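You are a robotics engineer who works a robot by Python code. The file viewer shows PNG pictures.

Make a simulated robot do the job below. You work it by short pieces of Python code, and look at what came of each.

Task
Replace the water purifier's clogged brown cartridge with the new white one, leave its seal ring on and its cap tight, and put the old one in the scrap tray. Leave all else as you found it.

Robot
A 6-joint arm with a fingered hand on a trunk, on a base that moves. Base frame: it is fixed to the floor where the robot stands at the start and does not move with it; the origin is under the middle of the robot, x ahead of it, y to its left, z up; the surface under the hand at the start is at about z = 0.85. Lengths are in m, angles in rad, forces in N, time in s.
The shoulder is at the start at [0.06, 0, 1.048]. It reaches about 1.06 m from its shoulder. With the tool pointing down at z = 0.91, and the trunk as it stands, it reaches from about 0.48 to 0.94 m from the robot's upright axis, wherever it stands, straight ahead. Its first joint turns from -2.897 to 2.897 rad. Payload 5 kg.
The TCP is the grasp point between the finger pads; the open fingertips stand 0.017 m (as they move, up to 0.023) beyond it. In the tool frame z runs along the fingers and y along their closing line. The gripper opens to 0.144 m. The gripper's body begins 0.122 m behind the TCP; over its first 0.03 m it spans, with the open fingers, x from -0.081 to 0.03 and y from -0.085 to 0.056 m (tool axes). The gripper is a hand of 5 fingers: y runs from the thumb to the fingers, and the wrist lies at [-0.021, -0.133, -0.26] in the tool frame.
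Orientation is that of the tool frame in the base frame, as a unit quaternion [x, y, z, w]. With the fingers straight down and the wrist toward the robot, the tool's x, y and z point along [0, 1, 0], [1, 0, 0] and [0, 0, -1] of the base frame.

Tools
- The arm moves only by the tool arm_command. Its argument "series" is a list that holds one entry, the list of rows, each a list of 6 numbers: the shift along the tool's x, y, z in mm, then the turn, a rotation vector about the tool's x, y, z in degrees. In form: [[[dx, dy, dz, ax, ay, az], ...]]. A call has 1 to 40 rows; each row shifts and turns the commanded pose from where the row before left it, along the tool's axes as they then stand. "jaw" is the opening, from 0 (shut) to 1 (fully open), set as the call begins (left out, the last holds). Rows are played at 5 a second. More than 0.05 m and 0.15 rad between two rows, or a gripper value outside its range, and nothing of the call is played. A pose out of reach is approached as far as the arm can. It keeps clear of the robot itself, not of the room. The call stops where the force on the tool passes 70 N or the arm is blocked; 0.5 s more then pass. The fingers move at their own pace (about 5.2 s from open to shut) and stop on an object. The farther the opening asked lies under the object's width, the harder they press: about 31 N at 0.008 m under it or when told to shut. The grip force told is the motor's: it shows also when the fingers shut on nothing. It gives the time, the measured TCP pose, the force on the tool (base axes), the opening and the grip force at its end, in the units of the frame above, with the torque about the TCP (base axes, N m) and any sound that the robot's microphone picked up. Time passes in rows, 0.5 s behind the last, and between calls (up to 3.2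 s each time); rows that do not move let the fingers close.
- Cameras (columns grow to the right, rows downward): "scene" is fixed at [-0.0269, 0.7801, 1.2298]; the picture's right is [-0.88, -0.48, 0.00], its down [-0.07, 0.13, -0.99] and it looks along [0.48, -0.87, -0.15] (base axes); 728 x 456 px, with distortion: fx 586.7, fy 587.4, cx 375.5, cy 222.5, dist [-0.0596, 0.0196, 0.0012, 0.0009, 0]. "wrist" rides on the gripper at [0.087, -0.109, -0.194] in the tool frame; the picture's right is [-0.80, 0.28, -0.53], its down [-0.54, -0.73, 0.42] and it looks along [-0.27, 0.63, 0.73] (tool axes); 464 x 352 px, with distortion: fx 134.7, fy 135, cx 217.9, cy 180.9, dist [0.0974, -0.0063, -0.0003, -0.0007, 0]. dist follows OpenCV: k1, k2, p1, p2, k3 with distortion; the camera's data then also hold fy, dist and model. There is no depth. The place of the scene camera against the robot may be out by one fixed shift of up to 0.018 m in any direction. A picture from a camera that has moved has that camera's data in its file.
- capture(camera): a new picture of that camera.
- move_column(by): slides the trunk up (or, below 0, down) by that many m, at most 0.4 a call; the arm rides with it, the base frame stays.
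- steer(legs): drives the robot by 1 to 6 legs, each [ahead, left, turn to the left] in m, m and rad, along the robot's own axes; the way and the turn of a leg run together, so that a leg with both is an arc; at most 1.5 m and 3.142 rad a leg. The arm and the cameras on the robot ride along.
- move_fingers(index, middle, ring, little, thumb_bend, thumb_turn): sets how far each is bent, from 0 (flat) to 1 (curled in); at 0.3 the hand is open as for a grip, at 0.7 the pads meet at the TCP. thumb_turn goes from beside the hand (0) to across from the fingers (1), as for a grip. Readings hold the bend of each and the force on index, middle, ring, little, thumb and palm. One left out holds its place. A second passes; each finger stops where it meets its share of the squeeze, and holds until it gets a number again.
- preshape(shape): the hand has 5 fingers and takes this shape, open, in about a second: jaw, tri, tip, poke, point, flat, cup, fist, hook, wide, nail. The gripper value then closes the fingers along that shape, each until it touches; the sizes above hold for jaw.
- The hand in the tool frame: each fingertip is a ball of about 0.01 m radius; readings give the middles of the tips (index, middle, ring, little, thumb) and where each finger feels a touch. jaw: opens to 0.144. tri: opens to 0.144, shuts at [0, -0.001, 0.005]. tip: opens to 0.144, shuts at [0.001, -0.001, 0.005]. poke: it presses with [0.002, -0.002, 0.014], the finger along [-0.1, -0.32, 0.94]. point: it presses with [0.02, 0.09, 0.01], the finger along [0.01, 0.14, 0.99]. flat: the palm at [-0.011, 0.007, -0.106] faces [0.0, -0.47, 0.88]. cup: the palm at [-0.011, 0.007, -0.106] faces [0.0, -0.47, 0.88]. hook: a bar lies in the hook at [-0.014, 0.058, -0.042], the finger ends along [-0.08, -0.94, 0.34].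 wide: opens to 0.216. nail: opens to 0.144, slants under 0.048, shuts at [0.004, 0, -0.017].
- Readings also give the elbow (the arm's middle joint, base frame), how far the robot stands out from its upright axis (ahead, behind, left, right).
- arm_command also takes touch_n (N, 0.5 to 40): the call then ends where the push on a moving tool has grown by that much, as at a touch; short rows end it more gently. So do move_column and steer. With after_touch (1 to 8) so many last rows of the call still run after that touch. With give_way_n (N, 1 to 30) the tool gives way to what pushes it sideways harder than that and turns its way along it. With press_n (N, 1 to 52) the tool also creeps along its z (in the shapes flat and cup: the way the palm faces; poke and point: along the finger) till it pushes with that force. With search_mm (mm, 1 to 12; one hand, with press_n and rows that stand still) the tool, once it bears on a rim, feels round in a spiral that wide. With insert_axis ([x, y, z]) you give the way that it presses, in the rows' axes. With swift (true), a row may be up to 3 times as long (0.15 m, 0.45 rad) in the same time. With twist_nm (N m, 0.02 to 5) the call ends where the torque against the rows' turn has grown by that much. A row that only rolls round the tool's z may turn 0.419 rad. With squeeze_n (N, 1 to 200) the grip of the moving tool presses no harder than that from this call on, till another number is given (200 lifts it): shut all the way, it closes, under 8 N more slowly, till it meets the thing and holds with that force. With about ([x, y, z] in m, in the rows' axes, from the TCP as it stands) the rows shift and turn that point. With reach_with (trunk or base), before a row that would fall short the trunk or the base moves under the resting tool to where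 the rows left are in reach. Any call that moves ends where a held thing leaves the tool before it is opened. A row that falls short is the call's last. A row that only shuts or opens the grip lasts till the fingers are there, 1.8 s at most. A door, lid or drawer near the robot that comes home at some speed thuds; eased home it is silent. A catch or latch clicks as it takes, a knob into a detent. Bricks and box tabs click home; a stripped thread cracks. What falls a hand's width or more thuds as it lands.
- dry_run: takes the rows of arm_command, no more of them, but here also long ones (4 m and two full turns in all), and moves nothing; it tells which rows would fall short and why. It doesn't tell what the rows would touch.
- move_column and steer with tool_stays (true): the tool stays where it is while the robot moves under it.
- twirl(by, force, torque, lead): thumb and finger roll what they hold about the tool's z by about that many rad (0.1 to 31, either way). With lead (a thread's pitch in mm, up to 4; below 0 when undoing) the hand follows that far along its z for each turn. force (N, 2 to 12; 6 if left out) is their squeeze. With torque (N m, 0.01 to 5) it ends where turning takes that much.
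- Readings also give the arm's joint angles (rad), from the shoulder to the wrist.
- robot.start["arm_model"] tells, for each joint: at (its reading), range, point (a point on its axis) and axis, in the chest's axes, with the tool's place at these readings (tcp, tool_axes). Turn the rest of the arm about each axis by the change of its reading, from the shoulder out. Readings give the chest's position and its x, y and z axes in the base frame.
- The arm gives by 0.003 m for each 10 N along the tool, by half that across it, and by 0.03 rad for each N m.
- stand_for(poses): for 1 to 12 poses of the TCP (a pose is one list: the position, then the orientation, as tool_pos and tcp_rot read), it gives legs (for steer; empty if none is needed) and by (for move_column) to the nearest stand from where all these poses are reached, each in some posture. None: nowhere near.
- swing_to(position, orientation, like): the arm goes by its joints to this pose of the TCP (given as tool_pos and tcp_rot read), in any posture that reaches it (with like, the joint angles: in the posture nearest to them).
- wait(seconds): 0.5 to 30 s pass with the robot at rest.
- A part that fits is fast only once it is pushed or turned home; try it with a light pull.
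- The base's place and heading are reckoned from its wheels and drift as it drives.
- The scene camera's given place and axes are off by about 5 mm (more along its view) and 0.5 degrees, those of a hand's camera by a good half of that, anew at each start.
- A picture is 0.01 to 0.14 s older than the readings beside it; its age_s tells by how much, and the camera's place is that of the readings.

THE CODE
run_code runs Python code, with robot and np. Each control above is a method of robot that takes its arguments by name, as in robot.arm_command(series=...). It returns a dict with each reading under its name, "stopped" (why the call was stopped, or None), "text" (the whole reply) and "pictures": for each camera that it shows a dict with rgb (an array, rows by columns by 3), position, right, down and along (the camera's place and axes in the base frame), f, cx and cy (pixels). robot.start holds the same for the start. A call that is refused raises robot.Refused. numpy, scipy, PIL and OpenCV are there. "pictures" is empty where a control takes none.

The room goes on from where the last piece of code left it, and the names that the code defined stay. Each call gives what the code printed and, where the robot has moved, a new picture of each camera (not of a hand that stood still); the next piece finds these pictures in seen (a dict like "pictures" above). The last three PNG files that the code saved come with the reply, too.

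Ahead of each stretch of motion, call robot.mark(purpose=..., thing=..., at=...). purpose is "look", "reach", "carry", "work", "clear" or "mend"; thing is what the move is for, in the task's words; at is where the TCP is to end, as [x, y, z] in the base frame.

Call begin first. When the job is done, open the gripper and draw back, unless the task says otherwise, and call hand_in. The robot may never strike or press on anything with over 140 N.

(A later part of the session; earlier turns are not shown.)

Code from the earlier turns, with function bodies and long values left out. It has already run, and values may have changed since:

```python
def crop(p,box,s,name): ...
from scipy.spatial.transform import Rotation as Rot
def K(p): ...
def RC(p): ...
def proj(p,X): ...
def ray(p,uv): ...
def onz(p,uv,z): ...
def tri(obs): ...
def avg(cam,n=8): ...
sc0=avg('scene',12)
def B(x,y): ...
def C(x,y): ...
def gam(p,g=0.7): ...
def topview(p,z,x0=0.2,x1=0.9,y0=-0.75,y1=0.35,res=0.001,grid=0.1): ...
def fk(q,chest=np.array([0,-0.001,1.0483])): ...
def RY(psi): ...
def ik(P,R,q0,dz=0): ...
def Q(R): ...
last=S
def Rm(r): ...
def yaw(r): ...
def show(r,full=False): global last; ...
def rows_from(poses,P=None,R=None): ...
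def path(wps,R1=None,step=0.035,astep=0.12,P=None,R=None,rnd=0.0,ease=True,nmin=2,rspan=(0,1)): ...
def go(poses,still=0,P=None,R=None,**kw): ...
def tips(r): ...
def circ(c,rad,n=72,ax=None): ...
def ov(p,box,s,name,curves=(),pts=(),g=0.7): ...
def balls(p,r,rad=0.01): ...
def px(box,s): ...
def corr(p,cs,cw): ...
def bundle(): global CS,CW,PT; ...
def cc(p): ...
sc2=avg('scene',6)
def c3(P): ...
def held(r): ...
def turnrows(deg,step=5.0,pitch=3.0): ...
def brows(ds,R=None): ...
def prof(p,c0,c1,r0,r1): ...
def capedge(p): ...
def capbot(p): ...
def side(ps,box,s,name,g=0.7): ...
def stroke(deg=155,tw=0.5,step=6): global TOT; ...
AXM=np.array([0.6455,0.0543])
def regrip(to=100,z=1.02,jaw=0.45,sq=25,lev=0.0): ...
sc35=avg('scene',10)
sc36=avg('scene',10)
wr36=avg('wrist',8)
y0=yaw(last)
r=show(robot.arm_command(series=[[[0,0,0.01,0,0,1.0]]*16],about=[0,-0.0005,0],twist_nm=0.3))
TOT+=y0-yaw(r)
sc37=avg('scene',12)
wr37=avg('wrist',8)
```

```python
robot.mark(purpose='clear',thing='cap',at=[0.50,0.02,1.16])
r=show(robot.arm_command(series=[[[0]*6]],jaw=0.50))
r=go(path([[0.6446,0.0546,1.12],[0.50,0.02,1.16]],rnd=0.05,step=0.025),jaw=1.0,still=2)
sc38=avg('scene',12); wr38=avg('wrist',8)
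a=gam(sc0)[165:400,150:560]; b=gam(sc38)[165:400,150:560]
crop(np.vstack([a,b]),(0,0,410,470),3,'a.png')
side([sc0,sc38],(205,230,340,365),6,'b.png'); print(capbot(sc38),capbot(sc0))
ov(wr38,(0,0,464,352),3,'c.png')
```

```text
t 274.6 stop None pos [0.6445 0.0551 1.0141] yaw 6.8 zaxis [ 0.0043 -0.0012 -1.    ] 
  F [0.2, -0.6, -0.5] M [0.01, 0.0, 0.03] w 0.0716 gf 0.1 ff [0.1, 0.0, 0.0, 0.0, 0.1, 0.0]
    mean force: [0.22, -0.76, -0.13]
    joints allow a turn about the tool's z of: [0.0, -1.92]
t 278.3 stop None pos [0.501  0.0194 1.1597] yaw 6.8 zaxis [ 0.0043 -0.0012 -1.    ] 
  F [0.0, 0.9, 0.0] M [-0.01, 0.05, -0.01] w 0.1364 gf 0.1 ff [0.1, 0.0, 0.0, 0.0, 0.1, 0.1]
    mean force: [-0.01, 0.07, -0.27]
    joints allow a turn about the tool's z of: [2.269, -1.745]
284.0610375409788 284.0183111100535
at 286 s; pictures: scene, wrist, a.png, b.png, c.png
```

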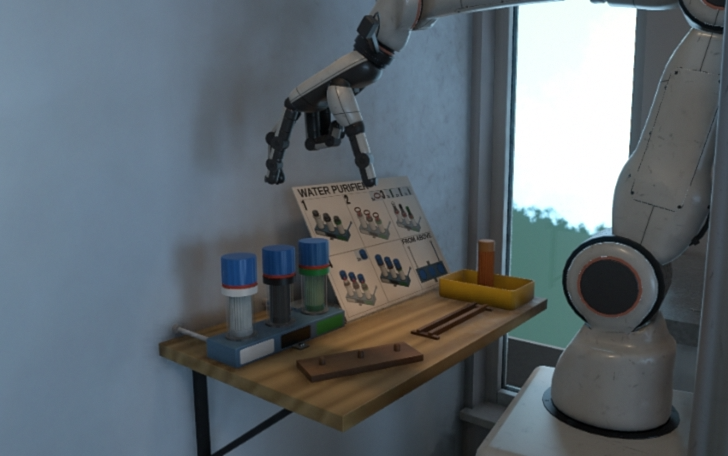

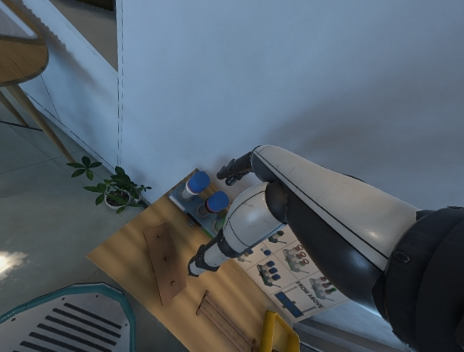

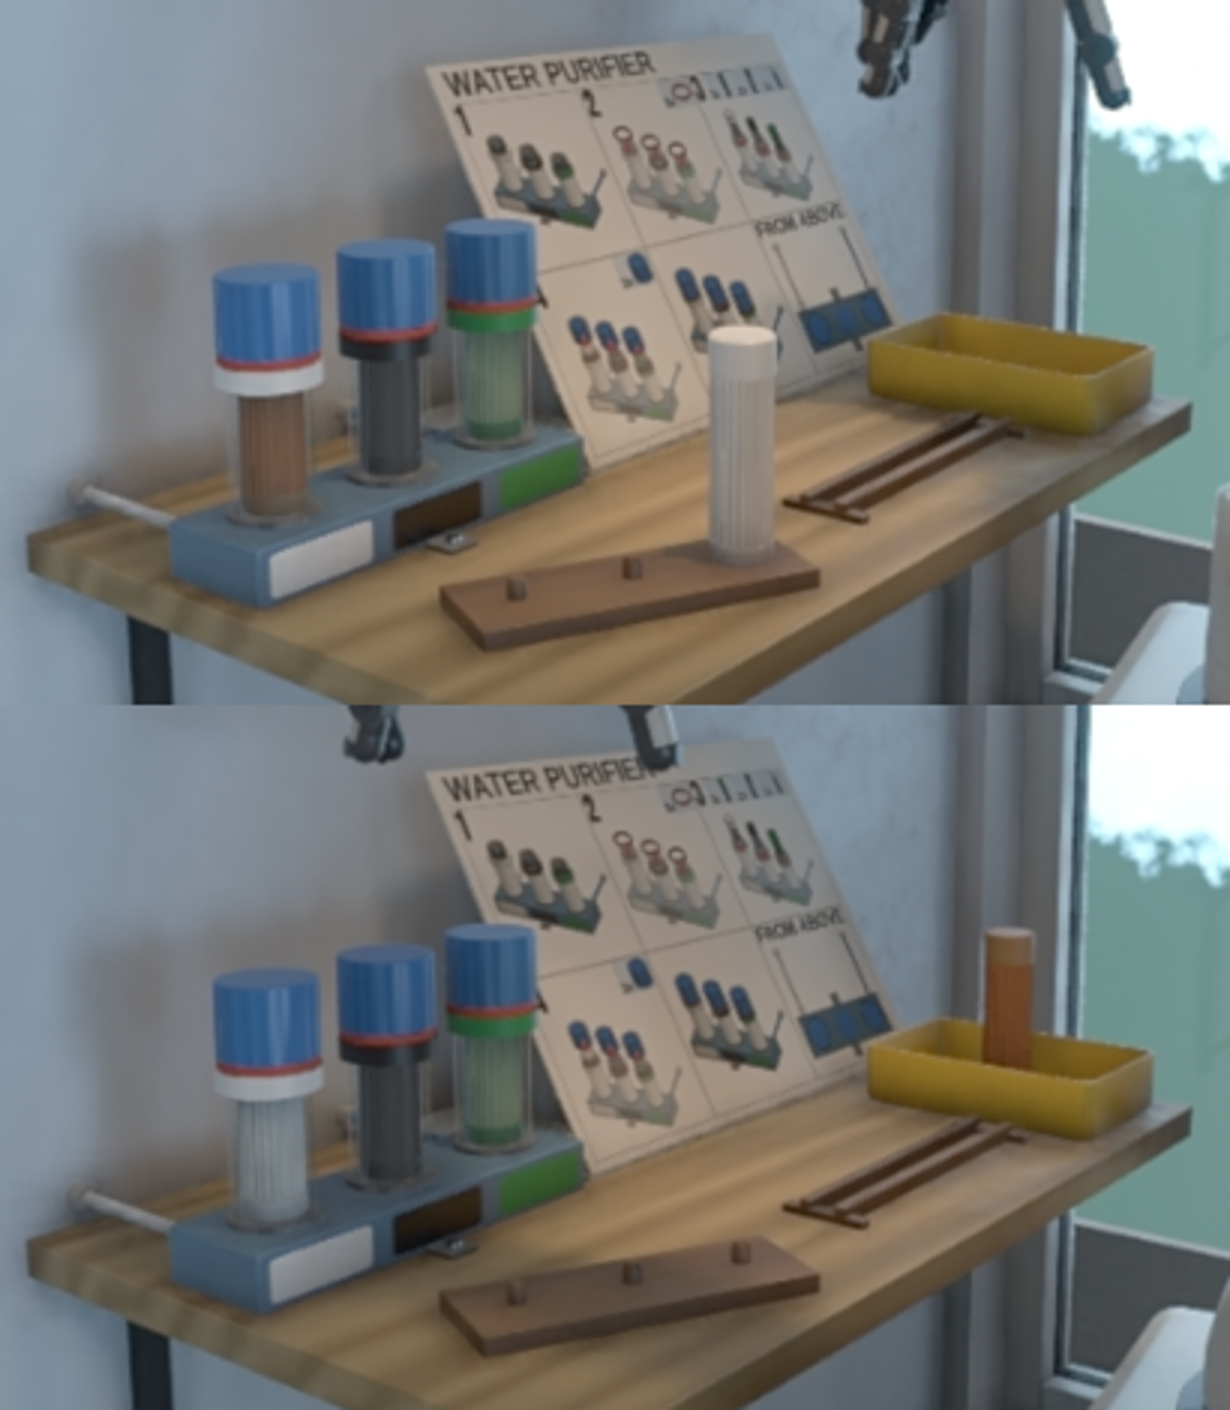

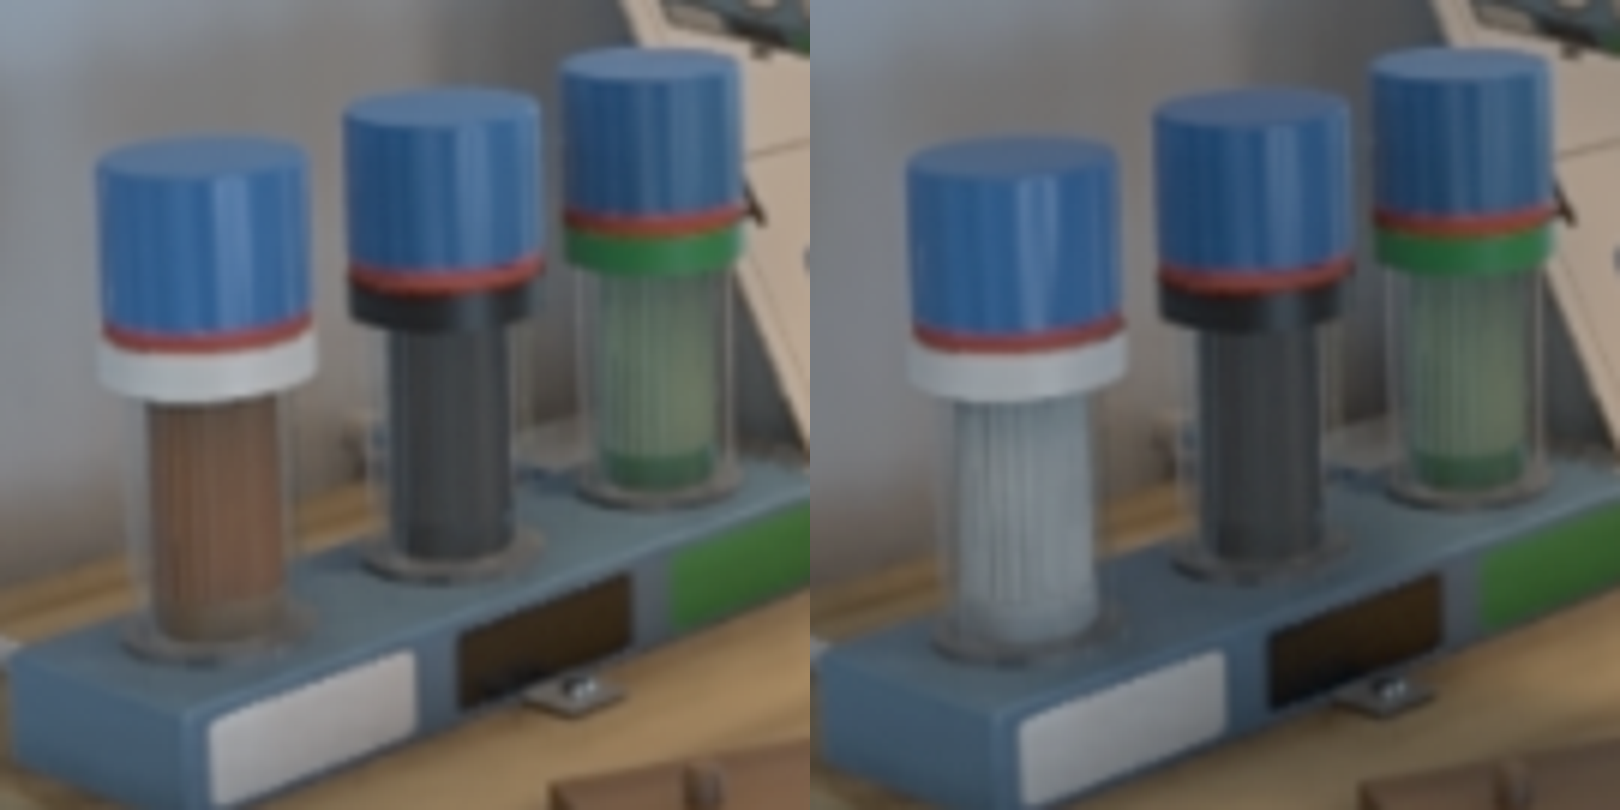

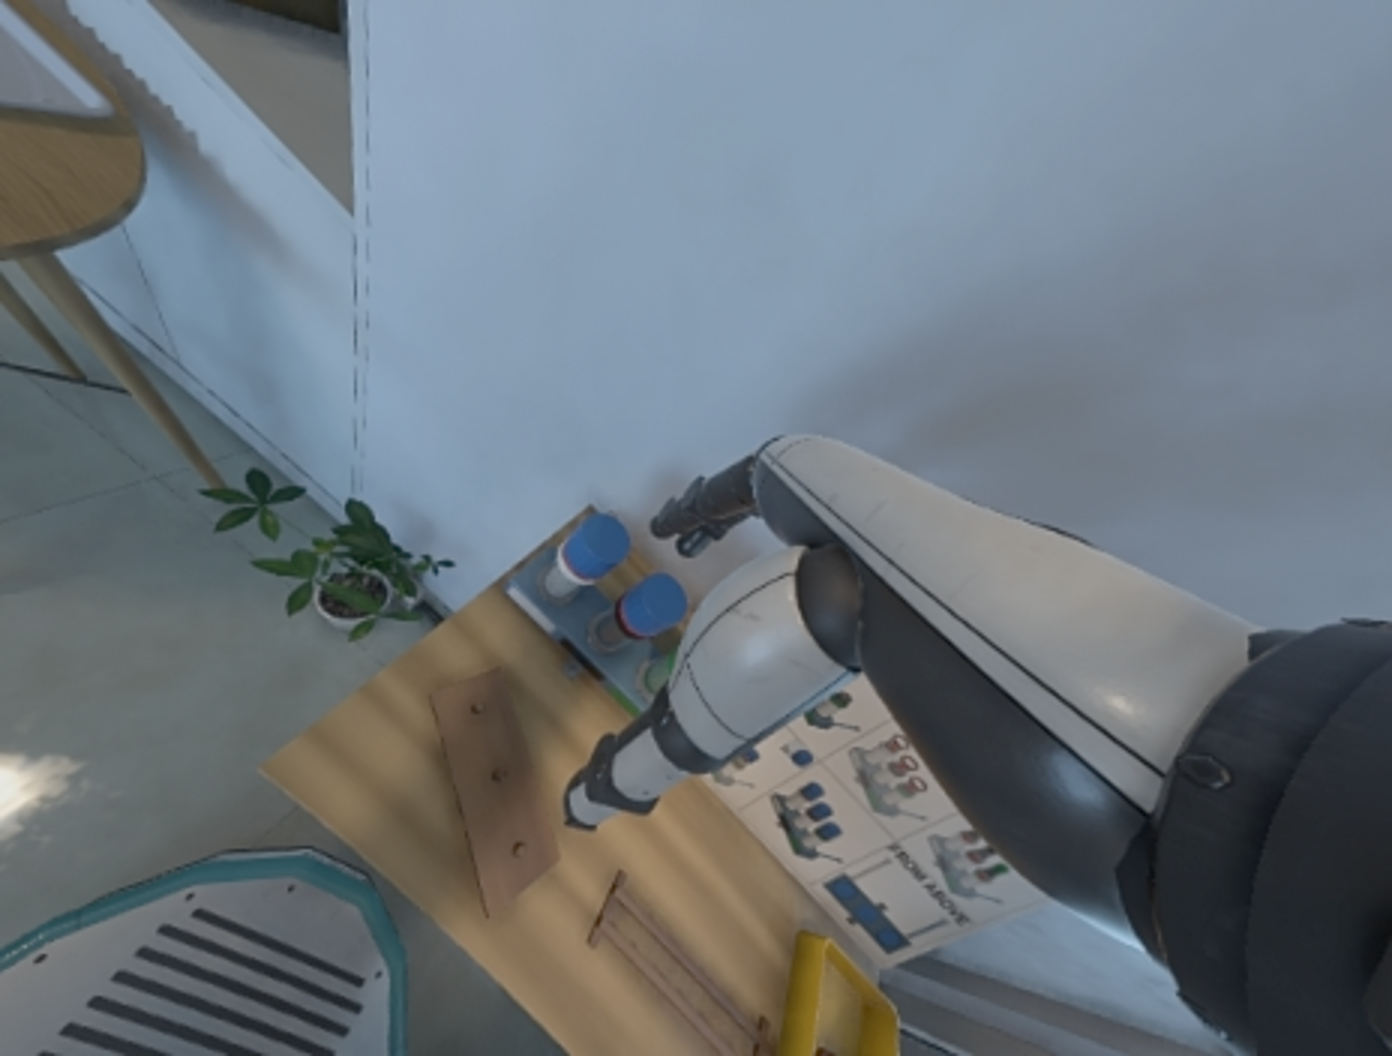

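Request:
hand_in()

```text
Handed in.
```

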